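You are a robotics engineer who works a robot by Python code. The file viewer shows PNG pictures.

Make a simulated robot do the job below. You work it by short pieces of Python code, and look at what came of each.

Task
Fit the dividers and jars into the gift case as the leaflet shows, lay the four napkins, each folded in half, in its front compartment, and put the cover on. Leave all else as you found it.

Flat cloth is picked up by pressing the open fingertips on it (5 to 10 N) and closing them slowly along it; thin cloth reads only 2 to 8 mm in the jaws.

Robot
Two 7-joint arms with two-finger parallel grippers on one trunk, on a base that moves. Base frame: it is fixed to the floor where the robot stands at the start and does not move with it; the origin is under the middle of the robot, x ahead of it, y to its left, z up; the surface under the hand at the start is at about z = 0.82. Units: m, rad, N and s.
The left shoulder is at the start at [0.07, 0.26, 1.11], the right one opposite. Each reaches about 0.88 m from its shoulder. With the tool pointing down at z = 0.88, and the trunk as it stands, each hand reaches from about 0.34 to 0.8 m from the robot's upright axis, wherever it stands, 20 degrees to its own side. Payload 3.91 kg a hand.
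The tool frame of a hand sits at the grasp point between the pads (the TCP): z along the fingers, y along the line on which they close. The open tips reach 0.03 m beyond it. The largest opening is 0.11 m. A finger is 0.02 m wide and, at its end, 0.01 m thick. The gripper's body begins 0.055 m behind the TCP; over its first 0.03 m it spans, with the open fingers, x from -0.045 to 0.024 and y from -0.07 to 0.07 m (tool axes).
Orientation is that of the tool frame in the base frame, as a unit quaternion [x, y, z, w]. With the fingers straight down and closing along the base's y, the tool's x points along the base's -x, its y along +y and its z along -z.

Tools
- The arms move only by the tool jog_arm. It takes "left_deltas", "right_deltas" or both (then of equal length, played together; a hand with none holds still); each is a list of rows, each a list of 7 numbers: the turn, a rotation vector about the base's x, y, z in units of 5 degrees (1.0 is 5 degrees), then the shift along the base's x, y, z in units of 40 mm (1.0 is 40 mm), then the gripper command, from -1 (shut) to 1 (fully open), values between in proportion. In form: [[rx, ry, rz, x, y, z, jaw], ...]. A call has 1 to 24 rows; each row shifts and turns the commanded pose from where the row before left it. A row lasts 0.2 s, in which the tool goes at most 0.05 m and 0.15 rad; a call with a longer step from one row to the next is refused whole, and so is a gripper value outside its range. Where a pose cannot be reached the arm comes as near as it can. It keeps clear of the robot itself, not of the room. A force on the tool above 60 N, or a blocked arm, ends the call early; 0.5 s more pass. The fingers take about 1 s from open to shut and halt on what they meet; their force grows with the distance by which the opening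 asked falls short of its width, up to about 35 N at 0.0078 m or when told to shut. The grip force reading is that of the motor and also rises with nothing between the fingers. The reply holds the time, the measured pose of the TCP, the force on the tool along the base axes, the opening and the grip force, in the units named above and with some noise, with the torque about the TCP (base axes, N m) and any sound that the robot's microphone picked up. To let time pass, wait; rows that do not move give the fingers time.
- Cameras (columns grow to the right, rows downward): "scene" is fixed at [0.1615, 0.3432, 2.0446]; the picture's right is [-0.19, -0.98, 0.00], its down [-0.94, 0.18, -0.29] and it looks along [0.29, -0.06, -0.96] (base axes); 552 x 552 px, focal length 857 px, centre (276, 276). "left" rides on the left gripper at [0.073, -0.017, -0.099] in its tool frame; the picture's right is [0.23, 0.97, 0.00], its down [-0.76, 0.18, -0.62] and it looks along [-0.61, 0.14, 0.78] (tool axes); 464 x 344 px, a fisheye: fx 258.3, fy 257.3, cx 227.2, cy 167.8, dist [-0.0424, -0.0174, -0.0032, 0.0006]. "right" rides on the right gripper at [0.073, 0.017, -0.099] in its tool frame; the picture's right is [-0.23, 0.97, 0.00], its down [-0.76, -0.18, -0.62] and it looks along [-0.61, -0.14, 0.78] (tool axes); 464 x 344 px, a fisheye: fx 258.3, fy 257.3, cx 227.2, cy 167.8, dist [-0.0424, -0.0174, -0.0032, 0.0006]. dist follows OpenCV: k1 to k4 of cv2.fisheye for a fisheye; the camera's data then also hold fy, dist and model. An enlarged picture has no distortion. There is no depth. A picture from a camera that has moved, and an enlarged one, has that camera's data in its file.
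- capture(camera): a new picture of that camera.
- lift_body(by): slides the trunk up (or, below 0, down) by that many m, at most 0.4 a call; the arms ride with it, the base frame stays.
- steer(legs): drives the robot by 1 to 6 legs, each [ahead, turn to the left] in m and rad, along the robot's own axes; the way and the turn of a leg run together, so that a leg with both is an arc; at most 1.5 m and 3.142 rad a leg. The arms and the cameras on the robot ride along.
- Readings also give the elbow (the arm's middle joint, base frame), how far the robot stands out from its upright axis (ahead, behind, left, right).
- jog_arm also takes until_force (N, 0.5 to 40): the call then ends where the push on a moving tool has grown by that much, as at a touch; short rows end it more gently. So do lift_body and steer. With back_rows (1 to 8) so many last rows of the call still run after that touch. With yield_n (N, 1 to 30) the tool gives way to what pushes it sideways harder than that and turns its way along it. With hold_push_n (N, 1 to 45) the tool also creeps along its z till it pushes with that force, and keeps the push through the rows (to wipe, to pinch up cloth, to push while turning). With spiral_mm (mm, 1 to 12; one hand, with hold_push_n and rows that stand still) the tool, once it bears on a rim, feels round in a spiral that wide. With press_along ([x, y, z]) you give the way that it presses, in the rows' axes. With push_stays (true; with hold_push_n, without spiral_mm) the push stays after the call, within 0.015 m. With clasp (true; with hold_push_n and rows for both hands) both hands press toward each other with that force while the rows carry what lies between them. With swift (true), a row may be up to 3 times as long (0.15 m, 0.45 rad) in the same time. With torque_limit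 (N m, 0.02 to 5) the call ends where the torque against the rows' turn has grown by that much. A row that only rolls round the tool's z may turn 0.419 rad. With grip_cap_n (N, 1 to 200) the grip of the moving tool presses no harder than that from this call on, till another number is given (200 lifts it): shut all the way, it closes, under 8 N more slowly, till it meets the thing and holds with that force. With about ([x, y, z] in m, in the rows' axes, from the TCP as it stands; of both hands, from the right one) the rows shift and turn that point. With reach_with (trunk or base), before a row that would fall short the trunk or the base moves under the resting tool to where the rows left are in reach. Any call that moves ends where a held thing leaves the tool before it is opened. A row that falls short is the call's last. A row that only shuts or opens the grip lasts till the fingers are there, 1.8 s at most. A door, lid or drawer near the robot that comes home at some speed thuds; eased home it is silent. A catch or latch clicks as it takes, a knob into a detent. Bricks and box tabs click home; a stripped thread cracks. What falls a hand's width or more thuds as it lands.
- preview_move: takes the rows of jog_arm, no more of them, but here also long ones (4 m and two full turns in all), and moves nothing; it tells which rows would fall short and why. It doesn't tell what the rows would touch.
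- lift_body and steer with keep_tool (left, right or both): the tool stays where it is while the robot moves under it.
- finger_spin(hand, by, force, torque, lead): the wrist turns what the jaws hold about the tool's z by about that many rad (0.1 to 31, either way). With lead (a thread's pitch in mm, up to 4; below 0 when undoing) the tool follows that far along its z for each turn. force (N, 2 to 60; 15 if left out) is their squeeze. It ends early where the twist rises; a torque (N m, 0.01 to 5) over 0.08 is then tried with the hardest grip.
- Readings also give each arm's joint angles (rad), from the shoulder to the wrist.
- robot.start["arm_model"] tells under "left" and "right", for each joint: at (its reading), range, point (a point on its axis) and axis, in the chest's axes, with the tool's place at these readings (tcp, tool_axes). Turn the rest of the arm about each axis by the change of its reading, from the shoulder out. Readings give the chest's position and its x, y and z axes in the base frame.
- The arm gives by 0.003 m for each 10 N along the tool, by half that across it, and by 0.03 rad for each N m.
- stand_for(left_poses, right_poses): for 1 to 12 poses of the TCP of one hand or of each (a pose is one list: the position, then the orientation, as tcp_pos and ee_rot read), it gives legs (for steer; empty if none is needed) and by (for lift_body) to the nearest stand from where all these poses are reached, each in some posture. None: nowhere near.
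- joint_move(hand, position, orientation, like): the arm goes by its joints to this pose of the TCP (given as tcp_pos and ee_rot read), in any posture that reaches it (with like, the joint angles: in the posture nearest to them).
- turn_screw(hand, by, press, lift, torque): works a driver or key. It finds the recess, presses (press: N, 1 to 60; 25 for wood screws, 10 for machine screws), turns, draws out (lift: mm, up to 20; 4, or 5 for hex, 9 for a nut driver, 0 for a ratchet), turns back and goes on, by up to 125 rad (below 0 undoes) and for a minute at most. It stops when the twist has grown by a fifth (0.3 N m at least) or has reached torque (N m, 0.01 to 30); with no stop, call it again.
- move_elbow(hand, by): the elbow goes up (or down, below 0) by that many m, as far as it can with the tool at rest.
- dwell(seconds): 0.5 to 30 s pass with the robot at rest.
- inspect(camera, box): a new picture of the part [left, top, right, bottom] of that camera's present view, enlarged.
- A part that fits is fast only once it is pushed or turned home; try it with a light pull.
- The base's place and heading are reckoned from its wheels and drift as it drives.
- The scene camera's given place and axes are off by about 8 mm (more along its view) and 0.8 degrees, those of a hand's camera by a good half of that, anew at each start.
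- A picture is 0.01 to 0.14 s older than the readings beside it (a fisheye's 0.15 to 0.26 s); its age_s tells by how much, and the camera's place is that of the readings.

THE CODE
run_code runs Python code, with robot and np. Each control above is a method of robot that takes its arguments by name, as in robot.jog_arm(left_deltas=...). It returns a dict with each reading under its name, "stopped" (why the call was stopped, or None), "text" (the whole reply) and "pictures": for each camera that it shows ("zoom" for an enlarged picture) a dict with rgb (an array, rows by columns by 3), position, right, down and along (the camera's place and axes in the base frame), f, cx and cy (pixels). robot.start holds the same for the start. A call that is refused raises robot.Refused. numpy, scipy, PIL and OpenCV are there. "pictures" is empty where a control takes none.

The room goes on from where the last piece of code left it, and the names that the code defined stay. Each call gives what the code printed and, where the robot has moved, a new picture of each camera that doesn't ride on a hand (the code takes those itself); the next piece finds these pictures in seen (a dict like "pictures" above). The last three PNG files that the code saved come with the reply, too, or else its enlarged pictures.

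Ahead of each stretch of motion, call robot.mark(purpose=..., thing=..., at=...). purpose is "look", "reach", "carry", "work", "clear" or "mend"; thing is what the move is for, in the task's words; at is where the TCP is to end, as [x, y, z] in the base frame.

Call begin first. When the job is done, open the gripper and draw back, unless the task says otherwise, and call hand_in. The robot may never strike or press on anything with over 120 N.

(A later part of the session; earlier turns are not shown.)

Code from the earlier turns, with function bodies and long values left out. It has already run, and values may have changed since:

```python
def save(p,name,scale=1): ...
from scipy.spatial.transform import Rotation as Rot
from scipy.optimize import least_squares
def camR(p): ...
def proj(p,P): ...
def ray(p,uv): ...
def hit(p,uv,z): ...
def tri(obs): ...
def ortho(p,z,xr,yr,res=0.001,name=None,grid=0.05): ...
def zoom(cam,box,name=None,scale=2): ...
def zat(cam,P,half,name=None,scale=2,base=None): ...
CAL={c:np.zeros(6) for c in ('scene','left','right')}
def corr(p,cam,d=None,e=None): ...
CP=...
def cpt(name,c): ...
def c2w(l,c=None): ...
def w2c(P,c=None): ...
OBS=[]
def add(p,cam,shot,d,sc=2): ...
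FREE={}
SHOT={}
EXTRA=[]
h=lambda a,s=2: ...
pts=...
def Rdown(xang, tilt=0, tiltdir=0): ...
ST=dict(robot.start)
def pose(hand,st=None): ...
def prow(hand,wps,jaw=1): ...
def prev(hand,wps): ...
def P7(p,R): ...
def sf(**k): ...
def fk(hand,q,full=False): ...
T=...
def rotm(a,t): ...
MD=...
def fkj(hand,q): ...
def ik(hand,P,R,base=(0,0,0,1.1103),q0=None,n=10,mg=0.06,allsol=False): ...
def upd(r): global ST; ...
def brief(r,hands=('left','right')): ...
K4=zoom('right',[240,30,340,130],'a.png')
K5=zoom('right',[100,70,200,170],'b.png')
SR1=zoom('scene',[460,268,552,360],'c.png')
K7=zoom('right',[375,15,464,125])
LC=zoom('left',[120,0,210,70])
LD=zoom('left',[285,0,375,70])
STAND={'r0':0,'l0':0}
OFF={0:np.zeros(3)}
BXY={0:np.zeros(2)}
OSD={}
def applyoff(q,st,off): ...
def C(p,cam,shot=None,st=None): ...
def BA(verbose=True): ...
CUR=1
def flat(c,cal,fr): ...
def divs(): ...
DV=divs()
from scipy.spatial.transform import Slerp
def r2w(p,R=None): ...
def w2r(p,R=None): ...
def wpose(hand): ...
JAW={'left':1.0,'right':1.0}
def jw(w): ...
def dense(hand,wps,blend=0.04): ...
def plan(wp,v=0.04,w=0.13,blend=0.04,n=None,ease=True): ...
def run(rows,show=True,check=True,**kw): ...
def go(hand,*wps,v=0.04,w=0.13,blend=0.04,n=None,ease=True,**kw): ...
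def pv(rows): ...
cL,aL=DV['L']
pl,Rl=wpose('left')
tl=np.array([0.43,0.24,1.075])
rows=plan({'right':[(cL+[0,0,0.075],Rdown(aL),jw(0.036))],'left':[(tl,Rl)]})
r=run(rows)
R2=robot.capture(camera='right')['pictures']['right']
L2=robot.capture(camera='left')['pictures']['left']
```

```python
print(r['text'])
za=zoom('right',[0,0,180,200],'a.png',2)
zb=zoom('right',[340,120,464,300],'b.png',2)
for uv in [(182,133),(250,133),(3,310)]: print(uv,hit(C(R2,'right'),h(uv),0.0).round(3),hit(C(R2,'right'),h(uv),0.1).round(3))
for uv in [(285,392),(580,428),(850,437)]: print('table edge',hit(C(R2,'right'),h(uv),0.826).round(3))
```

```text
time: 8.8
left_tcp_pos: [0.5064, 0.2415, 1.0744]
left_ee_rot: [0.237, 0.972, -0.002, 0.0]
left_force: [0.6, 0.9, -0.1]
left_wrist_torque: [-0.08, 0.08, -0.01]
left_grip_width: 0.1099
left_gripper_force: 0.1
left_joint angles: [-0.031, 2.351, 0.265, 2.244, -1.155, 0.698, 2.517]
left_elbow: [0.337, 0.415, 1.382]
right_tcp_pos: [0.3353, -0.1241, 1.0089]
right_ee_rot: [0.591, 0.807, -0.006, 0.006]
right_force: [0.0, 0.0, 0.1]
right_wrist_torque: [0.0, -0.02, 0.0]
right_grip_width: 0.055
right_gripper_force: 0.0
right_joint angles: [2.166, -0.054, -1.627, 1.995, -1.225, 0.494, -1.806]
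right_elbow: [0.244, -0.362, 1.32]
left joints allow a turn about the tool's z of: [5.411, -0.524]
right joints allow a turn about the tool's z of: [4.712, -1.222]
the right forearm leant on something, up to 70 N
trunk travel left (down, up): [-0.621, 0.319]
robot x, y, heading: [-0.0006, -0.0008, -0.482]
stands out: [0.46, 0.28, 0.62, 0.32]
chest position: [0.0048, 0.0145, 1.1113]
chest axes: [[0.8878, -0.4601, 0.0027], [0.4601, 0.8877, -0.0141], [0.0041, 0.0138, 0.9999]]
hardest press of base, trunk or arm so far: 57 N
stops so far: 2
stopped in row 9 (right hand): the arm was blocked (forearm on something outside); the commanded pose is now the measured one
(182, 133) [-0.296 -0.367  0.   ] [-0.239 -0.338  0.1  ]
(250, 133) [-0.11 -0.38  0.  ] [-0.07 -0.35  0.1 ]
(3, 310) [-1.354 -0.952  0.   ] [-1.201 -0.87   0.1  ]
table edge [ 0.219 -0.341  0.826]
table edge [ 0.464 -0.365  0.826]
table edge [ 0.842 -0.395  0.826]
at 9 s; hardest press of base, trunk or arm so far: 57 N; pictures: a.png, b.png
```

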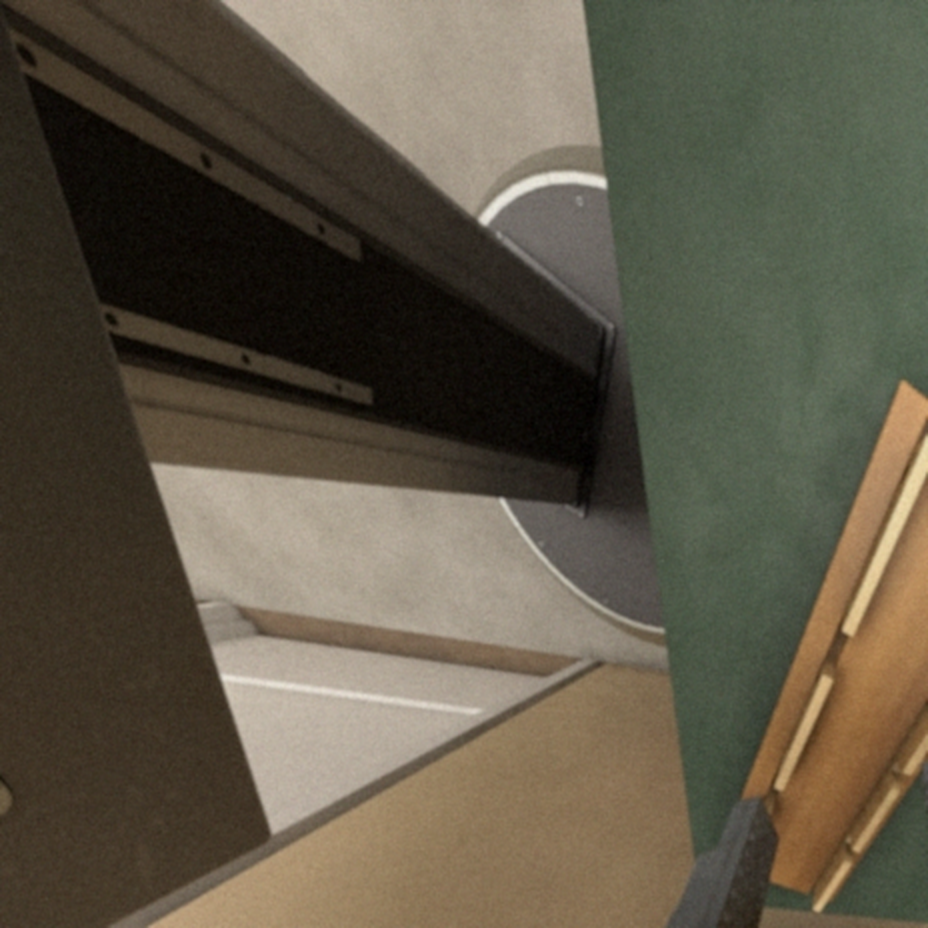

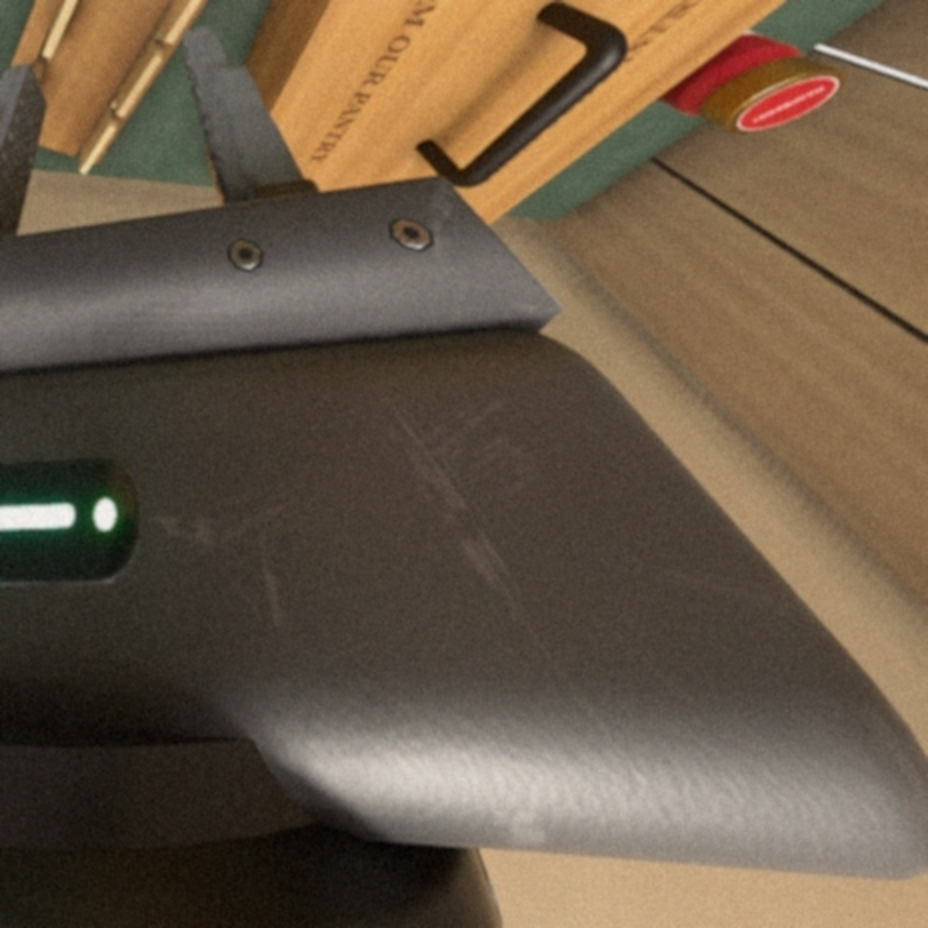

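```python
JAW['right']=0.0; JAW['left']=1.0
p,R=wpose('right')
robot.mark(purpose='mend',thing='right arm off the wall',at=[0.305,-0.07,1.07])
r=go('right',((0.305,-0.07,1.07),Rdown(110),0.0),v=0.03)
print(r['right_elbow'],r['chest axes'])
```

```text
t=10.3 stop=None 
 right p=[0.3064, -0.0728, 1.0685] xang=110.11 z=[-0.002  0.001 -1.   ] F=[0.2, 0.1, -0.2] T=[-0.02, 0.03, 0.01] w=0.0550 g=0.0 q=[ 2.34 -0.15 -1.52  1.91 -1.18  0.68 -1.75] 
 base [-0.0009, -0.0007, -0.482] chest [0.0005, -0.0001, 1.1103] {"right joints allow a turn about the tool's z of": [4.712, -1.396], 'the right forearm leant on something, up to 40 N': '', 'hardest press of base, trunk or arm so far': '57 N', 'stops so far': 2}
["right joints allow a turn about the tool's z of: [4.712, -1.396]", 'the right forearm leant on something, up to 40 N', 'hardest press of base, trunk or arm so far: 57 N']
[0.217, -0.306, 1.369] [[0.8878, -0.4602, -0.0004], [0.4602, 0.8878, 0.0], [0.0004, -0.0002, 1.0]]
at 10 s; hardest press of base, trunk or arm so far: 57 N; pictures: scene
```

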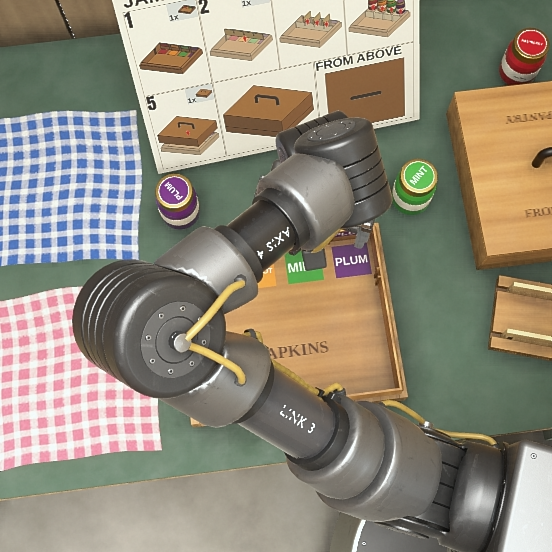

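```python
robot.mark(purpose='reach',thing='long divider',at=[0.34,0.42,1.07])
r=upd(robot.steer(legs=[[0,1.970],[0.361,0],[0,-1.523]])); print(r['text'])
```

```text
time: 21.2
left_tcp_pos: [0.3876, 0.7859, 1.0743]
left_ee_rot: [0.017, 1.0, -0.001, 0.0]
left_force: [0.0, -0.1, 0.0]
left_wrist_torque: [0.02, 0.01, 0.0]
left_grip_width: 0.1099
left_gripper_force: 0.0
left_joint angles: [-0.021, 2.328, 0.23, 2.224, -1.169, 0.688, 2.468]
left_elbow: [0.156, 0.879, 1.375]
right_tcp_pos: [0.3392, 0.4187, 1.0683]
right_ee_rot: [0.379, 0.926, -0.001, 0.0]
right_force: [-0.2, 0.0, -0.1]
right_wrist_torque: [0.0, -0.02, 0.01]
right_grip_width: 0.055
right_gripper_force: 0.0
right_joint angles: [2.342, -0.152, -1.525, 1.913, -1.175, 0.677, -1.747]
right_elbow: [0.359, 0.169, 1.369]
trunk travel left (down, up): [-0.62, 0.32]
robot x, y, heading: [0.0317, 0.3546, -0.031]
stands out: [0.41, 0.28, 0.61, 0.32]
chest position: [0.0314, 0.3536, 1.1103]
chest axes: [[0.9994, -0.0347, 0.0004], [0.0347, 0.9994, -0.0005], [-0.0004, 0.0005, 1.0]]
hardest press of base, trunk or arm so far: 57 N
stops so far: 2
at 21 s; hardest press of base, trunk or arm so far: 57 N; pictures: scene
```

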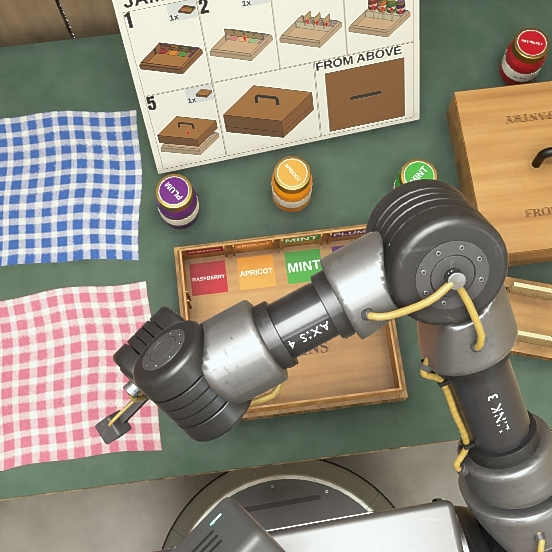

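```python
CUR=2; OFF[2]=np.zeros(3); BXY[2]=np.array([0.0314,0.3536]); OSD[2]=np.array([.02,.02,.04]); STAND.update(r3=2,l3=2)
R3=robot.capture(camera='right')['pictures']['right']; save(R3,'a.png',2)
L3=robot.capture(camera='left')['pictures']['left']; save(L3,'b.png',2)
```

```text
at 21 s; hardest press of base, trunk or arm so far: 57 N; pictures: a.png, b.png
```

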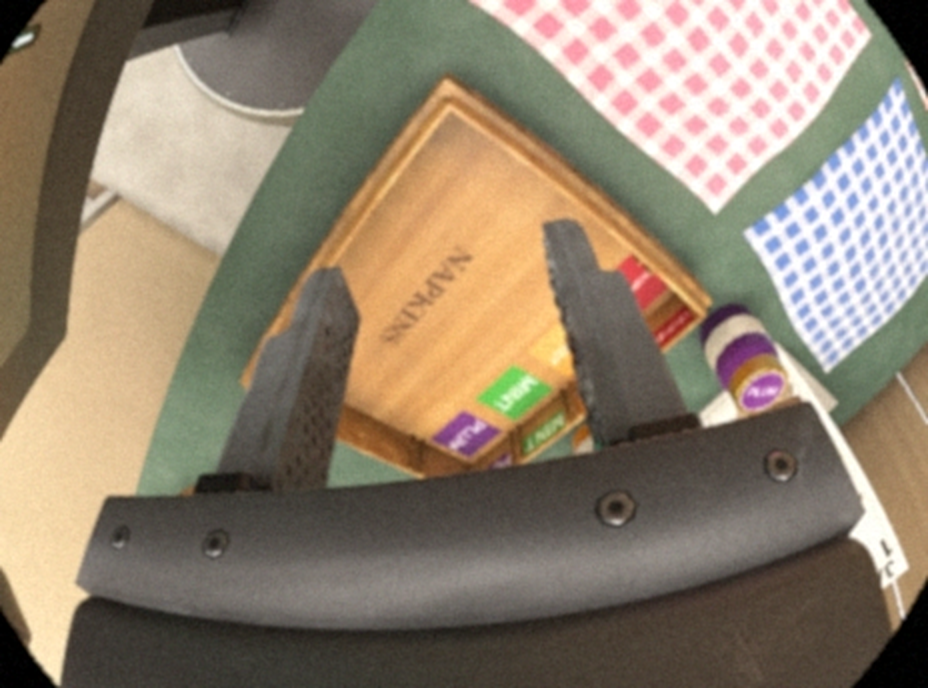

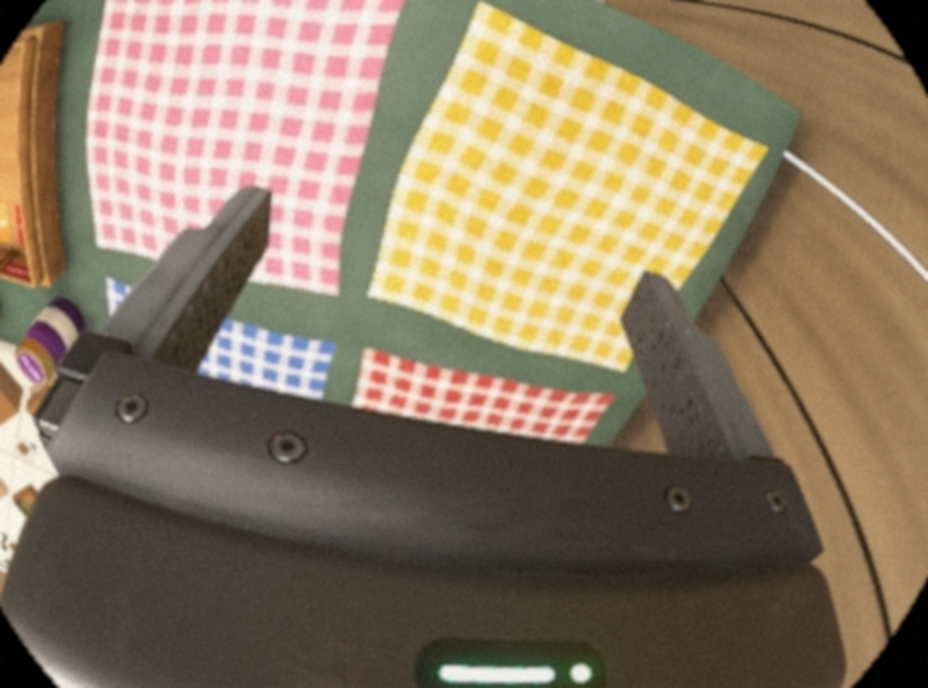

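```python
Z1=zoom('right',[205,160,295,250],'a.png')
Z2=zoom('right',[185,20,265,100],'b.png')
Z3=zoom('right',[295,110,395,210],'c.png')
Z4=zoom('right',[105,160,185,240])
Z5=zoom('left',[0,70,80,150]); Z6=zoom('left',[0,0,80,80])
```

```text
at 21 s; hardest press of base, trunk or arm so far: 57 N; pictures: a.png, b.png, c.png
```

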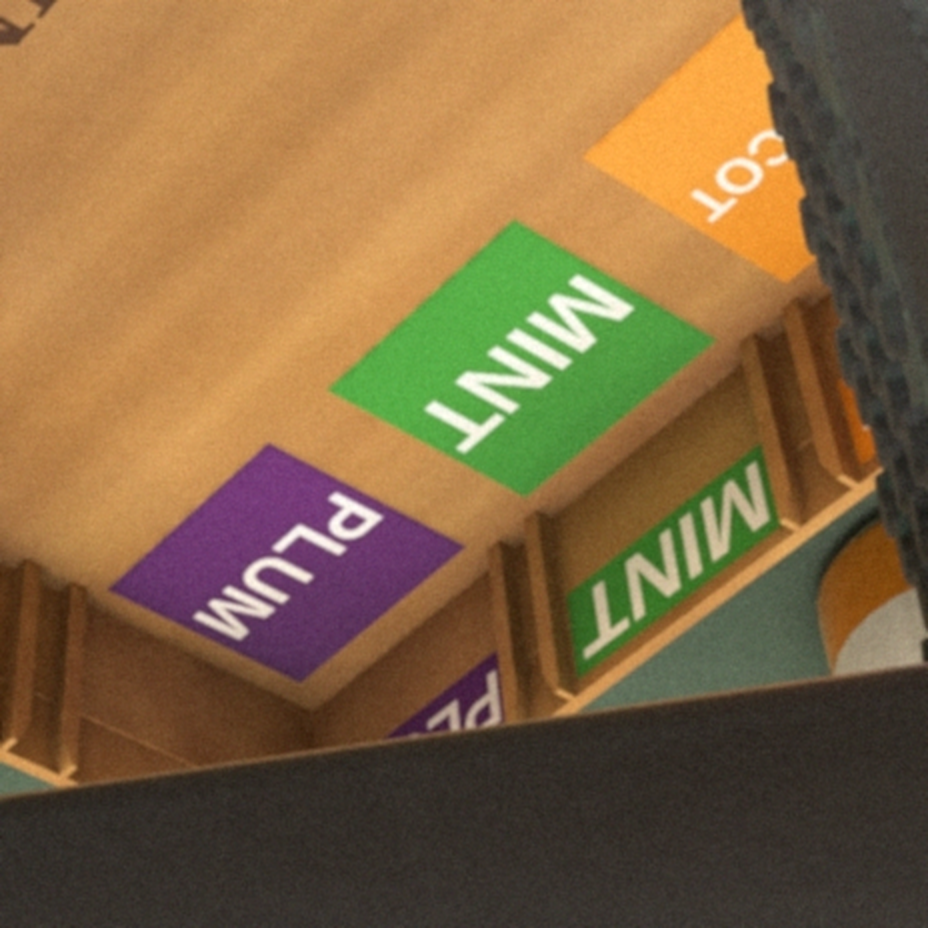

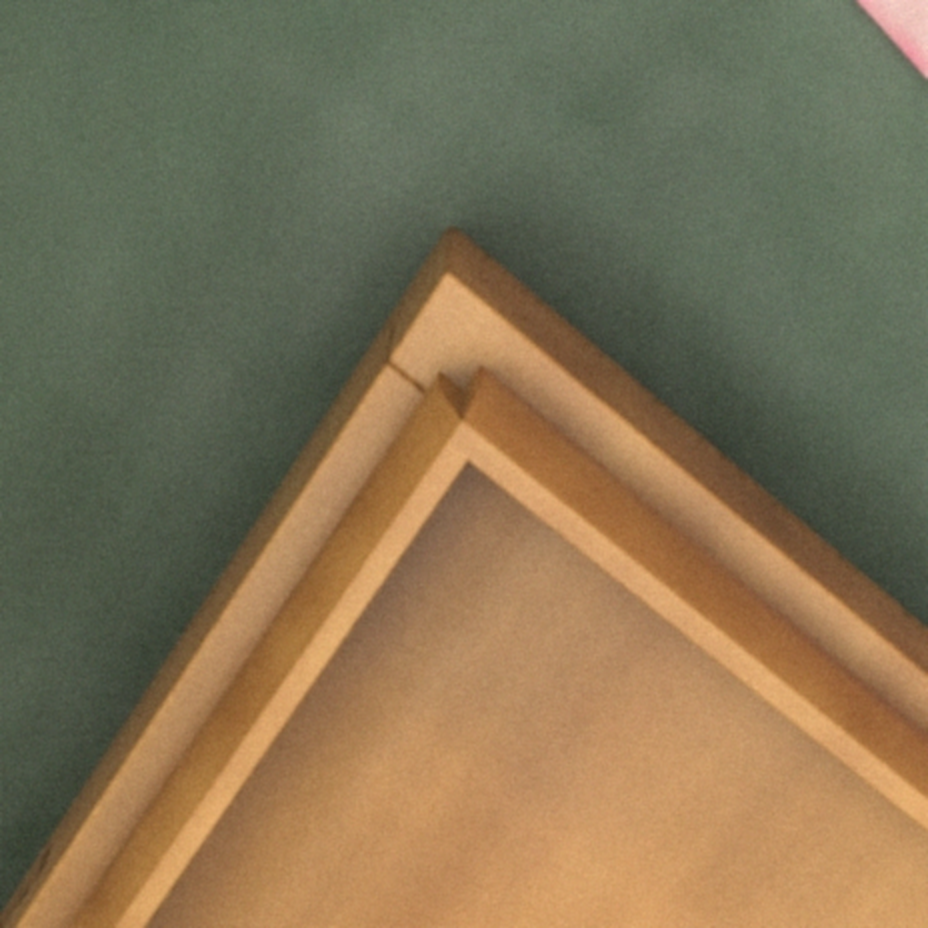

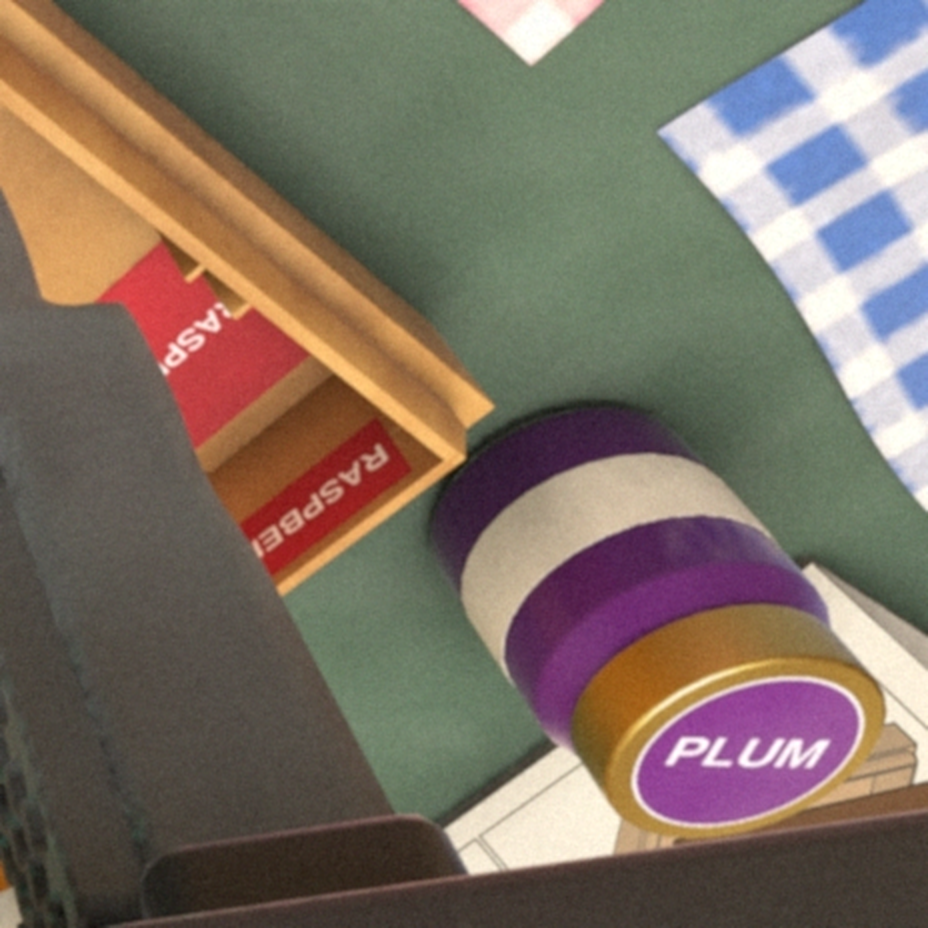

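```python
add(Z1,'right','r3',dict(M_fl=(515,219),M_fr=(328,390),M_br=(525,497),M_bl=(715,341),P_fl=(269,442),P_fr=(108,590),P_br=(302,683),P_bl=(465,548),A_fr=(584,158),A_br=(788,284)))
add(Z2,'right','r3',dict(T_fl=(468,461),O_fl=(449,272),B_fl=(453,226)))
add(Z3,'right','r3',dict(T_bl=(443,459),O_bl=(495,406),S_fl=(187,279),S_bl=(235,315)))
BA(); DV=divs(); cL,aL=DV['L']
rows=plan({'right':[(cL+[0,0,0.075],Rdown(aL),jw(0.036))]}); pv(rows)
yawc=np.degrees(CP['yaw'])
def prev(hand,wps):
    r=robot.preview_move(**{hand+'_deltas':prow(hand,[w2r(*w) for w in wps])}); print(r['text'])
prev('right',[(cL+[0,0,0.075],Rdown(aL)),(cL+[0,0,0.005],Rdown(aL)),(cL+[0,0,0.08],Rdown(aL)),(c2w((CP['su'],0,0.12)),Rdown(90+yawc)),(c2w((CP['su'],0,0.05)),Rdown(90+yawc)),(c2w((CP['su'],0,0.12)),Rdown(90+yawc))]+
  sum([[(DV[n][0]+[0,0,0.07],Rdown(aL)),(DV[n][0]+[0,0,0.005],Rdown(aL)),(DV[n][0]+[0,0,0.07],Rdown(aL)),(c2w((0.08,v,0.12)),Rdown(180+yawc)),(c2w((0.08,v,0.05)),Rdown(180+yawc))] for n,v in (('a',.0715),)],[]))
```

```text
{'cx': (0.4381, 0.0028), 'cy': (0.2815, 0.0021), 'yaw': (-0.0719, 0.0037), 'zf': (0.833, 0.0042), 'W': (0.1398, 0.001), 'D': (0.118, 0.0009), 'Ht': (0.0428, 0.0004), 'Hs': (0.0269, 0.0003), 't': (0.0118, 0.0001), 'lu': (0.0247, 0.0002), 'lv': (0.0267, 0.0002), 'lc': (0.0853, 0.0006), 'pitch': (0.0714, 0.0005), 'su': (0.0497, 0.0004), 'rg': (0.0069, 0.0001), 'rd': (0.0037, 0.0001), 'z0': (-0.0058, 0.0008)}
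scene [-0.0141 -0.0063  0.0093 -0.0002 -0.005  -0.0081] sd [0.0021 0.0018 0.0035 0.0027 0.0032 0.0065]
left [ 0.0063 -0.0063 -0.0097 -0.0019  0.0011 -0.0034] sd [0.0024 0.0026 0.003  0.0026 0.0023 0.0031]
right [ 0.0052  0.0023  0.0003  0.0013 -0.0031  0.0028] sd [0.0013 0.0024 0.0029 0.0022 0.0022 0.0029]
off {0: array([0., 0., 0.]), 1: array([-0.0004, -0.0001,  0.0008]), 2: array([-0.0023,  0.0001,  0.006 ])}
rms 0.51 [('r0', 'A_bl', array([-2.4, -0.6]))]
L [ 0.3704 -0.1722  0.8764] len 0.2775 ang 67.84 th 0.0057
a [ 0.3442 -0.053   0.8763] len 0.0786 ang 67.83 th 0.0056
b [ 0.3055 -0.1476  0.8764] len 0.0789 ang 67.93 th 0.006
c [ 0.267  -0.2426  0.8763] len 0.0788 ang 67.78 th 0.0056
right hand would fall short: row 9, 16, 17 (row 9: joint 3, 4 at its end (1 is at the shoulder); short by 0.02 m and 0.052 rad; another posture of the arm reaches the last pose; with reach_with the robot looks for a place from which the rows are in reach) 17
right hand would fall short: row 1, 2, 3 (row 1: joint 3, 4 at its end (1 is at the shoulder); short by 0.316 m and 0.611 rad; another posture of the arm reaches the last pose; with reach_with the robot looks for a place from which the rows are in reach)
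at 21 s; hardest press of base, trunk or arm so far: 57 N; pictures: scene
```

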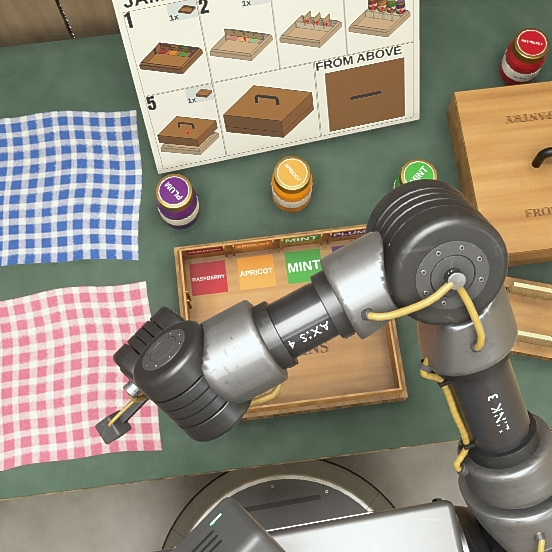

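```python
def curbase():
    c=np.array(ST['chest position']); ax=np.array(ST['chest axes']); p=r2w(c)
    return (p[0],p[1],np.degrees(np.arctan2(ax[0][1],ax[0][0])+OFF[CUR][2]),c[2])
def margin(hand,q): rg=MD[hand]['rg']; return np.minimum(q-rg[:,0],rg[:,1]-q)
def elbow_w(hand,q,base):
    return Rot.from_euler('z',base[2],degrees=True).apply(fkj(hand,q)[2][3])+[base[0],base[1],base[3]]
def showsols(hand,name,P,R,base,n=40):
    S=ik(hand,P,R,base,n=n,mg=0.02,allsol=True)
    for br,f in (('A',lambda q:q[1]<1.57),('B',lambda q:q[1]>=1.57)):
        s=[q for q in S if f(q)]
        if s:
            q=max(s,key=lambda q:margin(hand,q).min()); print(name,br,len(s),q.round(2),'mg',margin(hand,q).min().round(2),'j',margin(hand,q).argmin()+1,'elbow',elbow_w(hand,q,base).round(2))
    if not S: print(name,'none')
B0=curbase(); print(B0)
TT=dict(Lup=(cL+[0,0,.075],Rdown(68)),L=(cL+[0,0,.007],Rdown(68)),a=(DV['a'][0]+[0,0,.007],Rdown(68)),aup=(DV['a'][0]+[0,0,.07],Rdown(68)),b=(DV['b'][0]+[0,0,.007],Rdown(68)),c=(DV['c'][0]+[0,0,.007],Rdown(68)),putL=T['putL'],p1=T['p1'],p3=(c2w((0.08,-.0715,.05)),Rdown(176)),rj=T['rj'],rp=T['rp'],cov=T['cov'],covup=T['covup'])
for k,v in TT.items(): showsols('right',k,*v,B0)
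```

```text
(np.float64(0.029086217145733204), np.float64(0.3536924799084319), np.float64(-1.6425794931509974), np.float64(1.1103))
Lup A 5 [ 2.44  0.13  2.16  2.15  0.55  0.4  -1.87] mg 0.36 j 4 elbow [0.34 0.01 1.38]
Lup B 6 [-0.24  1.98  0.24  2.12 -1.33  0.33 -2.1 ] mg 0.13 j 5 elbow [ 0.15 -0.25  1.26]
L A 9 [ 2.24  0.18  2.18  2.15  0.63  0.22 -1.86] mg 0.37 j 4 elbow [ 0.39 -0.01  1.33]
L B 7 [-0.41  1.93  0.22  2.13 -1.21  0.16 -2.09] mg 0.26 j 5 elbow [ 0.17 -0.26  1.23]
a A 12 [ 2.4   0.1   2.51  2.47  0.35 -0.01 -1.76] mg 0.04 j 4 elbow [0.36 0.03 1.37]
a B 4 [-0.59  2.21  0.31  2.48 -0.94  0.04 -1.57] mg 0.03 j 4 elbow [ 0.24 -0.21  1.29]
aup A 5 [ 2.4  -0.16  2.16  2.48  0.7   0.23 -1.81] mg 0.03 j 4 elbow [0.36 0.12 1.38]
aup B 6 [-0.36  2.24  0.31  2.49 -0.99  0.26 -1.56] mg 0.02 j 4 elbow [ 0.2  -0.2   1.33]
b A 5 [ 2.5   0.37  2.34  2.37  0.24  0.07 -2.04] mg 0.14 j 4 elbow [ 0.31 -0.07  1.37]
b B 6 [-0.29  2.35 -0.43  2.37 -0.52  0.08 -2.  ] mg 0.14 j 4 elbow [ 0.19 -0.19  1.35]
c A 5 [ 2.18  0.39  1.86  2.17  0.83  0.19 -2.18] mg 0.35 j 4 elbow [ 0.37 -0.09  1.3 ]
c B 5 [ 0.3   2.04 -0.71  2.16 -1.02  0.18 -2.38] mg 0.35 j 4 elbow [ 0.06 -0.25  1.26]
putL A 12 [ 2.07  0.07 -2.15  1.92 -0.91  0.3  -1.3 ] mg 0.42 j 3 elbow [0.43 0.08 1.28]
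p1 A 7 [ 2.19 -0.21 -2.4   1.68 -0.56  0.51 -2.77] mg 0.16 j 3 elbow [0.41 0.18 1.3 ]
p3 A 3 [ 2.19  0.13 -2.44  1.95 -0.66  0.33 -2.98] mg 0.02 j 7 elbow [0.41 0.05 1.31]
rj A 18 [ 1.23  0.36  0.18  0.65 -0.49 -1.55  0.32] mg 0.46 j 6 elbow [ 0.43 -0.06  1.02]
rp A 4 [ 1.99 -0.   -1.93  1.82 -0.99 -0.    2.77] mg 0.23 j 7 elbow [0.44 0.11 1.25]
cov A 9 [ 2.05  0.13  2.15  1.23  1.11  0.65 -1.33] mg 0.36 j 5 elbow [0.43 0.01 1.27]
cov B 4 [-0.89  2.55  0.27  1.3  -0.85  0.75 -2.49] mg 0.02 j 2 elbow [ 0.35 -0.12  1.29]
covup A 12 [ 2.54  0.13 -2.06  1.99 -0.84  0.74 -1.2 ] mg 0.43 j 1 elbow [0.32 0.06 1.41]
at 21 s; hardest press of base, trunk or arm so far: 57 N; pictures: none, as the robot has not moved
```

```python
def bestmg(hand,P,R,base,q0,sel=lambda q:True):
    last=None
    for mg in (0.02,0.1,0.2,0.3,0.4,0.5):
        ok=None
        for s in ([last[1]] if last else [])+q0:
            e,q=ik(hand,P,R,base,q0=s,n=1,mg=mg)
            if e<1e-3 and sel(q): ok=q;break
        if ok is None: break
        last=(mg,ok)
    return last
seeds=[np.array(s) for s in ([2.0,0.6,-2.0,2.0,-0.9,0.3,-1.5],[1.5,1.0,-1.8,2.1,-1.0,0,-1.5],[1.2,0.3,-1.5,1.8,-1.0,-0.3,-1.5],[0.5,1.0,-0.8,2.1,-1,-0.4,-1.5],[1.2,0.3,-1.5,1.8,-1.0,-0.3,-2.6])]
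for dz in (0.1,0.2,0.3):
    b=B0[:3]+(1.11+dz,); print('dz',dz)
    for k,v in TT.items():
        o=bestmg('right',*v,b,seeds,lambda q:q[1]<1.57 and q[2]<0.5)
        print('  ',k,None if o is None else (o[0],o[1].round(2).tolist(),elbow_w('right',o[1],b).round(2).tolist()))
```

```text
dz 0.1
   Lup (0.02, [2.28, 1.39, -2.37, 2.1, -1.42, 0.05, -2.12], [0.16, -0.28, 1.25])
   L (0.2, [2.02, 1.37, -2.37, 2.03, -1.22, -0.07, -2.17], [0.18, -0.28, 1.23])
   a (0.1, [1.92, 1.13, -2.36, 2.38, -1.13, -0.23, -1.64], [0.26, -0.25, 1.25])
   aup (0.02, [2.13, 1.16, -2.31, 2.47, -1.27, -0.03, -1.56], [0.24, -0.25, 1.28])
   b (0.1, [2.1, 1.52, -2.4, 2.28, -1.32, -0.17, -2.06], [0.13, -0.29, 1.21])
   c None
   putL (0.4, [1.79, 0.08, -2.12, 1.84, -1.01, 0.08, -1.38], [0.47, 0.08, 1.28])
   p1 (0.1, [1.88, -0.18, -2.31, 1.58, -0.77, 0.3, -2.9], [0.45, 0.17, 1.3])
   p3 None
   rj None
   rp (0.3, [1.63, 0.02, -1.8, 1.73, -1.17, -0.28, 2.62], [0.47, 0.1, 1.23])
   cov (0.2, [1.92, 0.77, -2.37, 1.2, -1.14, 0.42, -2.68], [0.36, -0.16, 1.29])
   covup (0.4, [2.19, 0.15, -1.9, 2.08, -1.07, 0.43, -1.17], [0.4, 0.05, 1.42])
dz 0.2
   Lup (0.3, [1.83, 1.36, -2.27, 1.99, -1.14, -0.12, -2.2], [0.19, -0.28, 1.32])
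   L (0.4, [1.52, 1.3, -2.17, 1.87, -0.96, -0.19, -2.27], [0.21, -0.27, 1.29])
   a (0.3, [1.53, 1.09, -2.27, 2.18, -0.94, -0.41, -1.82], [0.28, -0.24, 1.28])
   aup (0.2, [1.79, 1.11, -2.37, 2.31, -1.05, -0.31, -1.7], [0.27, -0.24, 1.33])
   b (0.4, [1.47, 1.41, -2.17, 2.09, -0.95, -0.34, -2.21], [0.17, -0.28, 1.28])
   c None
   putL (0.4, [1.55, 0.05, -2.17, 1.67, -0.98, -0.07, -1.51], [0.47, 0.09, 1.29])
   p1 (0.02, [1.65, -0.22, -2.4, 1.42, -0.74, 0.19, -2.98], [0.46, 0.18, 1.32])
   p3 None
   rj None
   rp (0.4, [1.4, 0.02, -1.85, 1.59, -1.07, -0.45, 2.43], [0.46, 0.1, 1.24])
   cov (0.3, [1.66, 0.76, -2.27, 1.09, -1.02, 0.34, -2.69], [0.38, -0.16, 1.32])
   covup (0.4, [1.98, 0.1, -2.0, 2.08, -1.05, 0.17, -1.16], [0.44, 0.07, 1.45])
dz 0.3
   Lup (0.5, [1.35, 1.27, -2.07, 1.8, -0.89, -0.21, -2.31], [0.21, -0.27, 1.37])
   L (0.5, [1.17, 1.16, -2.07, 1.63, -0.71, -0.2, -2.37], [0.24, -0.25, 1.33])
   a (0.5, [1.13, 1.02, -2.07, 1.91, -0.78, -0.47, -2.04], [0.28, -0.22, 1.3])
   aup (0.4, [1.36, 1.07, -2.17, 2.08, -0.9, -0.45, -1.9], [0.28, -0.23, 1.35])
   b (0.5, [1.08, 1.25, -2.07, 1.84, -0.65, -0.36, -2.34], [0.2, -0.26, 1.33])
   c (0.4, [1.11, 1.39, -2.17, 1.67, -0.52, -0.17, -2.58], [0.16, -0.28, 1.35])
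   putL (0.4, [1.31, 0.03, -2.17, 1.4, -0.94, -0.16, -1.71], [0.45, 0.09, 1.29])
   p1 None
   p3 None
   rj None
   rp (0.3, [0.44, -0.09, -0.62, 1.36, -0.89, -1.33, 0.9], [0.28, 0.14, 1.08])
   cov (0.3, [1.42, 0.67, -2.27, 0.88, -0.85, 0.37, -2.7], [0.39, -0.13, 1.34])
   covup (0.4, [1.76, 0.06, -2.12, 1.99, -1.01, -0.03, -1.23], [0.47, 0.09, 1.46])
at 21 s; hardest press of base, trunk or arm so far: 57 N; pictures: none, as the robot has not moved
```

```python
robot.mark(purpose='reach',thing='long divider',at=[float(x) for x in cL+[0,0,0.007]])
r=upd(robot.lift_body(by=0.24,keep_tool='right')); brief(r); print(r['right_elbow'],r['left_elbow'])
rows=plan({'right':[((0.40,0.10,1.02),Rdown(100),jw(0.045)),(cL+[0,0,0.075],Rdown(aL),jw(0.036))]},blend=0.15); pv(rows)
```

```text
t=25.2 stop=None 
 left p=[0.3884, 0.7857, 1.3139] xang=178.05 z=[-0.    -0.002 -1.   ] F=[-0.3, 0.3, -0.3] T=[-0.04, -0.03, 0.0] w=0.1099 g=0.2 q=[-0.02  2.33  0.23  2.22 -1.17  0.69  2.47]
 right p=[0.34, 0.4186, 1.067] xang=135.48 z=[-0.001 -0.002 -1.   ] F=[-0.1, 0.0, -0.1] T=[0.01, -0.03, 0.01] w=0.0550 g=0.0 q=[ 1.88 -0.34 -1.92  1.99 -1.04  0.1  -1.67] 
 base [0.0317, 0.3546, -0.031] chest [0.0319, 0.3534, 1.3503] {'hardest press of base, trunk or arm so far': '57 N', 'stops so far': 2}
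[0.431, 0.233, 1.448] [0.156, 0.879, 1.615]
every row is in reach 17
at 25 s; hardest press of base, trunk or arm so far: 57 N; pictures: scene
```

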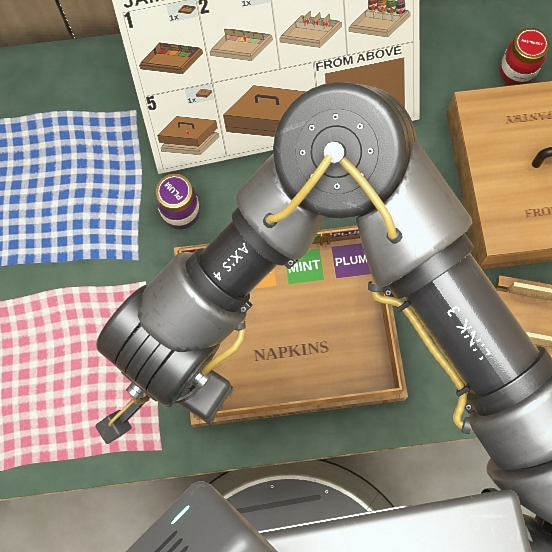

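```python
L4=robot.capture(camera='left')['pictures']['left']; STAND['l4']=2
r=run(rows); print(r['right_elbow'])
R5=robot.capture(camera='right')['pictures']['right']; save(R5,'a.png',2); STAND['r5']=2
save(L4,'b.png',2)
```

```text
t=29.1 stop=None 
 right p=[0.369, -0.1753, 0.9528] xang=67.41 z=[ 0.005  0.003 -1.   ] F=[-0.1, 0.4, -0.2] T=[-0.05, -0.01, 0.01] w=0.0382 g=0.2 q=[ 1.6   1.34 -2.13  1.93 -1.05 -0.17 -2.25] 
 base [0.0317, 0.3546, -0.031] chest [0.0319, 0.3532, 1.3498] {"right joints allow a turn about the tool's z of": [5.236, -0.698], 'hardest press of base, trunk or arm so far': '57 N', 'stops so far': 2}
["right joints allow a turn about the tool's z of: [5.236, -0.698]", 'hardest press of base, trunk or arm so far: 57 N']
[0.191, -0.276, 1.336]
at 29 s; hardest press of base, trunk or arm so far: 57 N; pictures: scene, a.png, b.png
```

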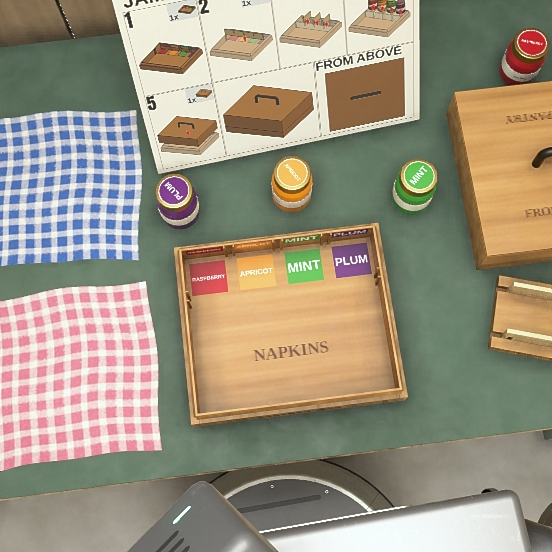

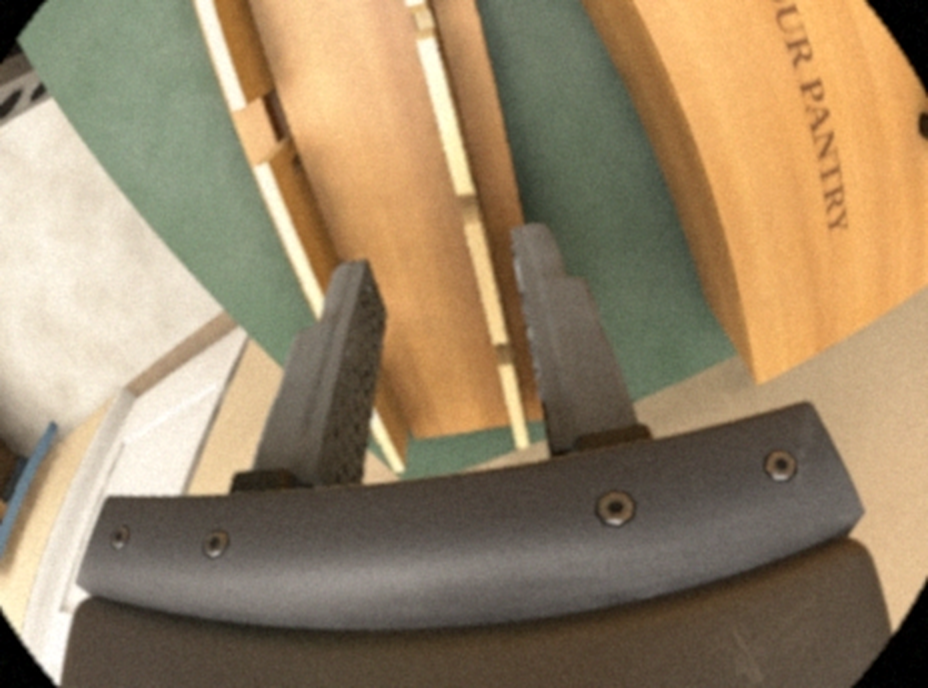

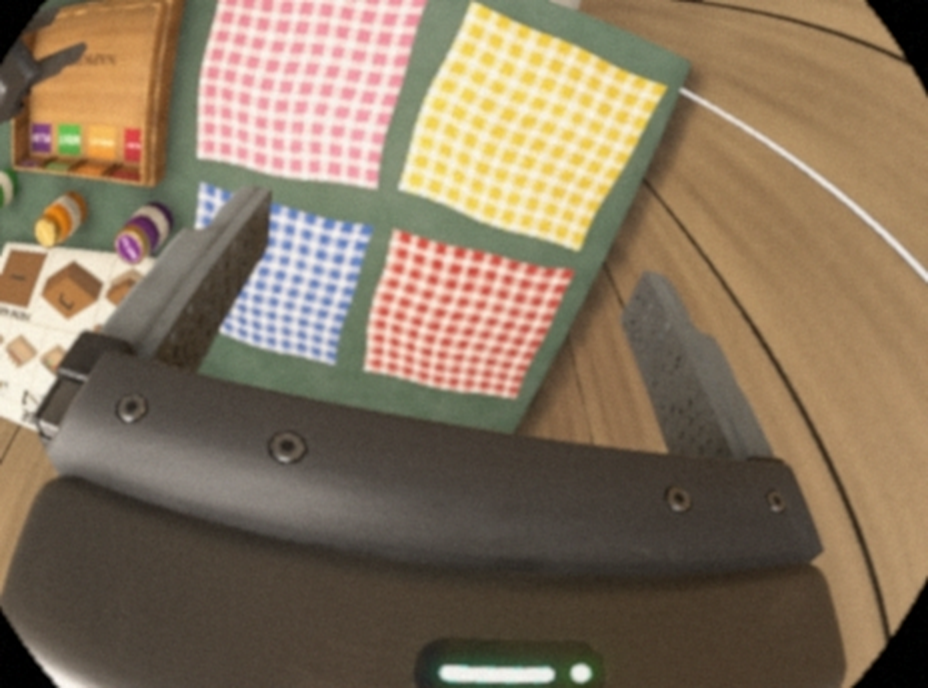

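```python
Y1=zoom('right',[195,70,305,180],'a.png')
Y2=zoom('right',[90,20,190,120],'b.png')
Y3=zoom('right',[175,165,285,255],'c.png')
Y4=zoom('right',[175,0,255,60])
YL=zoom('left',[0,110,90,230])
```

```text
at 29 s; hardest press of base, trunk or arm so far: 57 N; pictures: a.png, b.png, c.png
```

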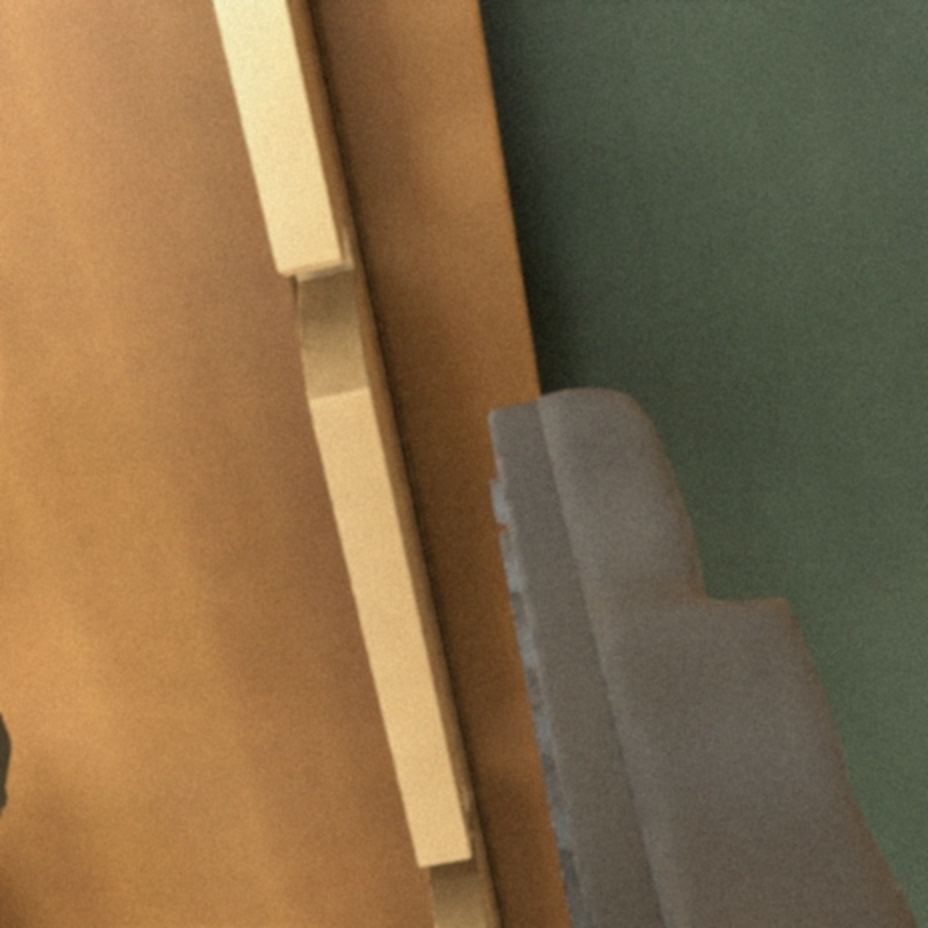

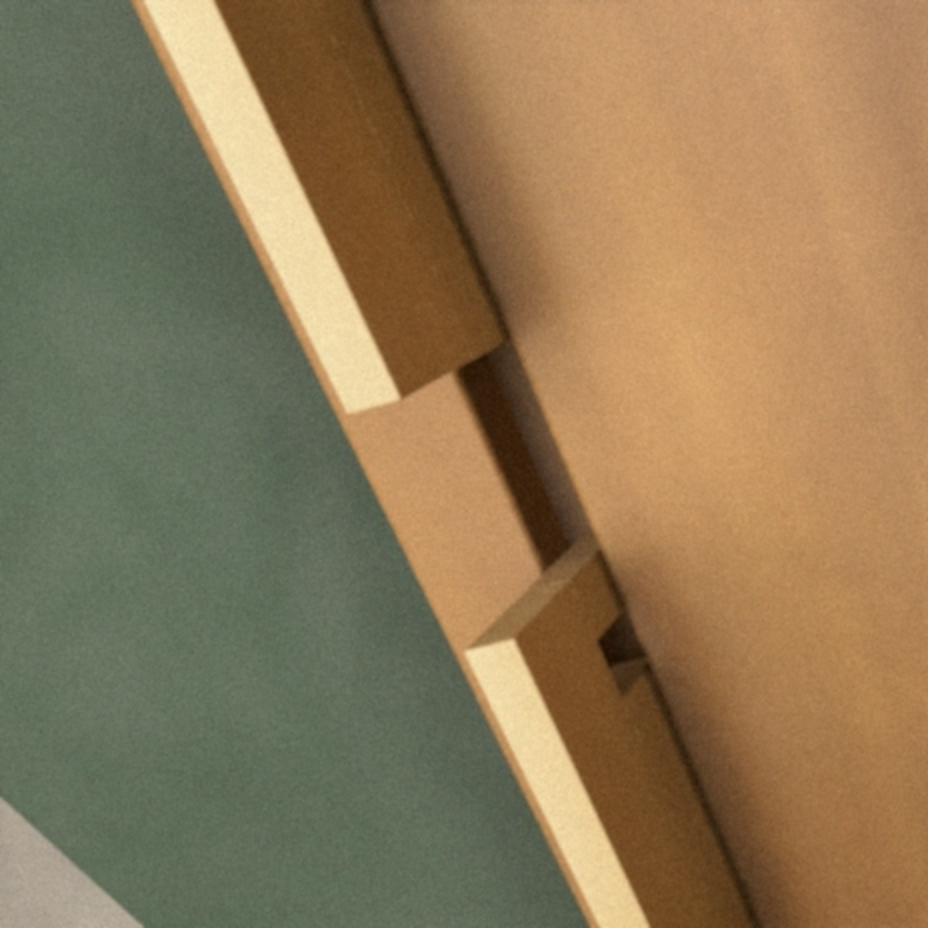

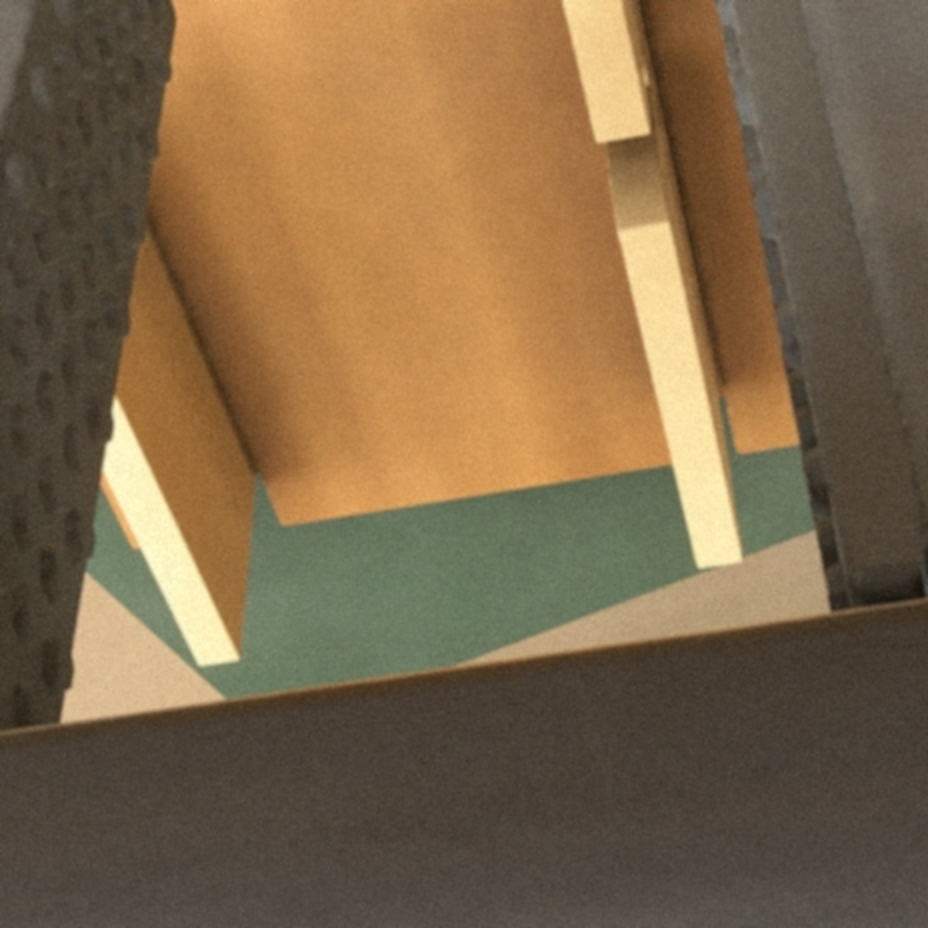

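```python
save(YL,'a.png',2); save(Y4,'b.png',2)
YC=zoom('left',[0,20,100,110],'c.png')
```

```text
at 29 s; hardest press of base, trunk or arm so far: 57 N; pictures: a.png, b.png, c.png
```

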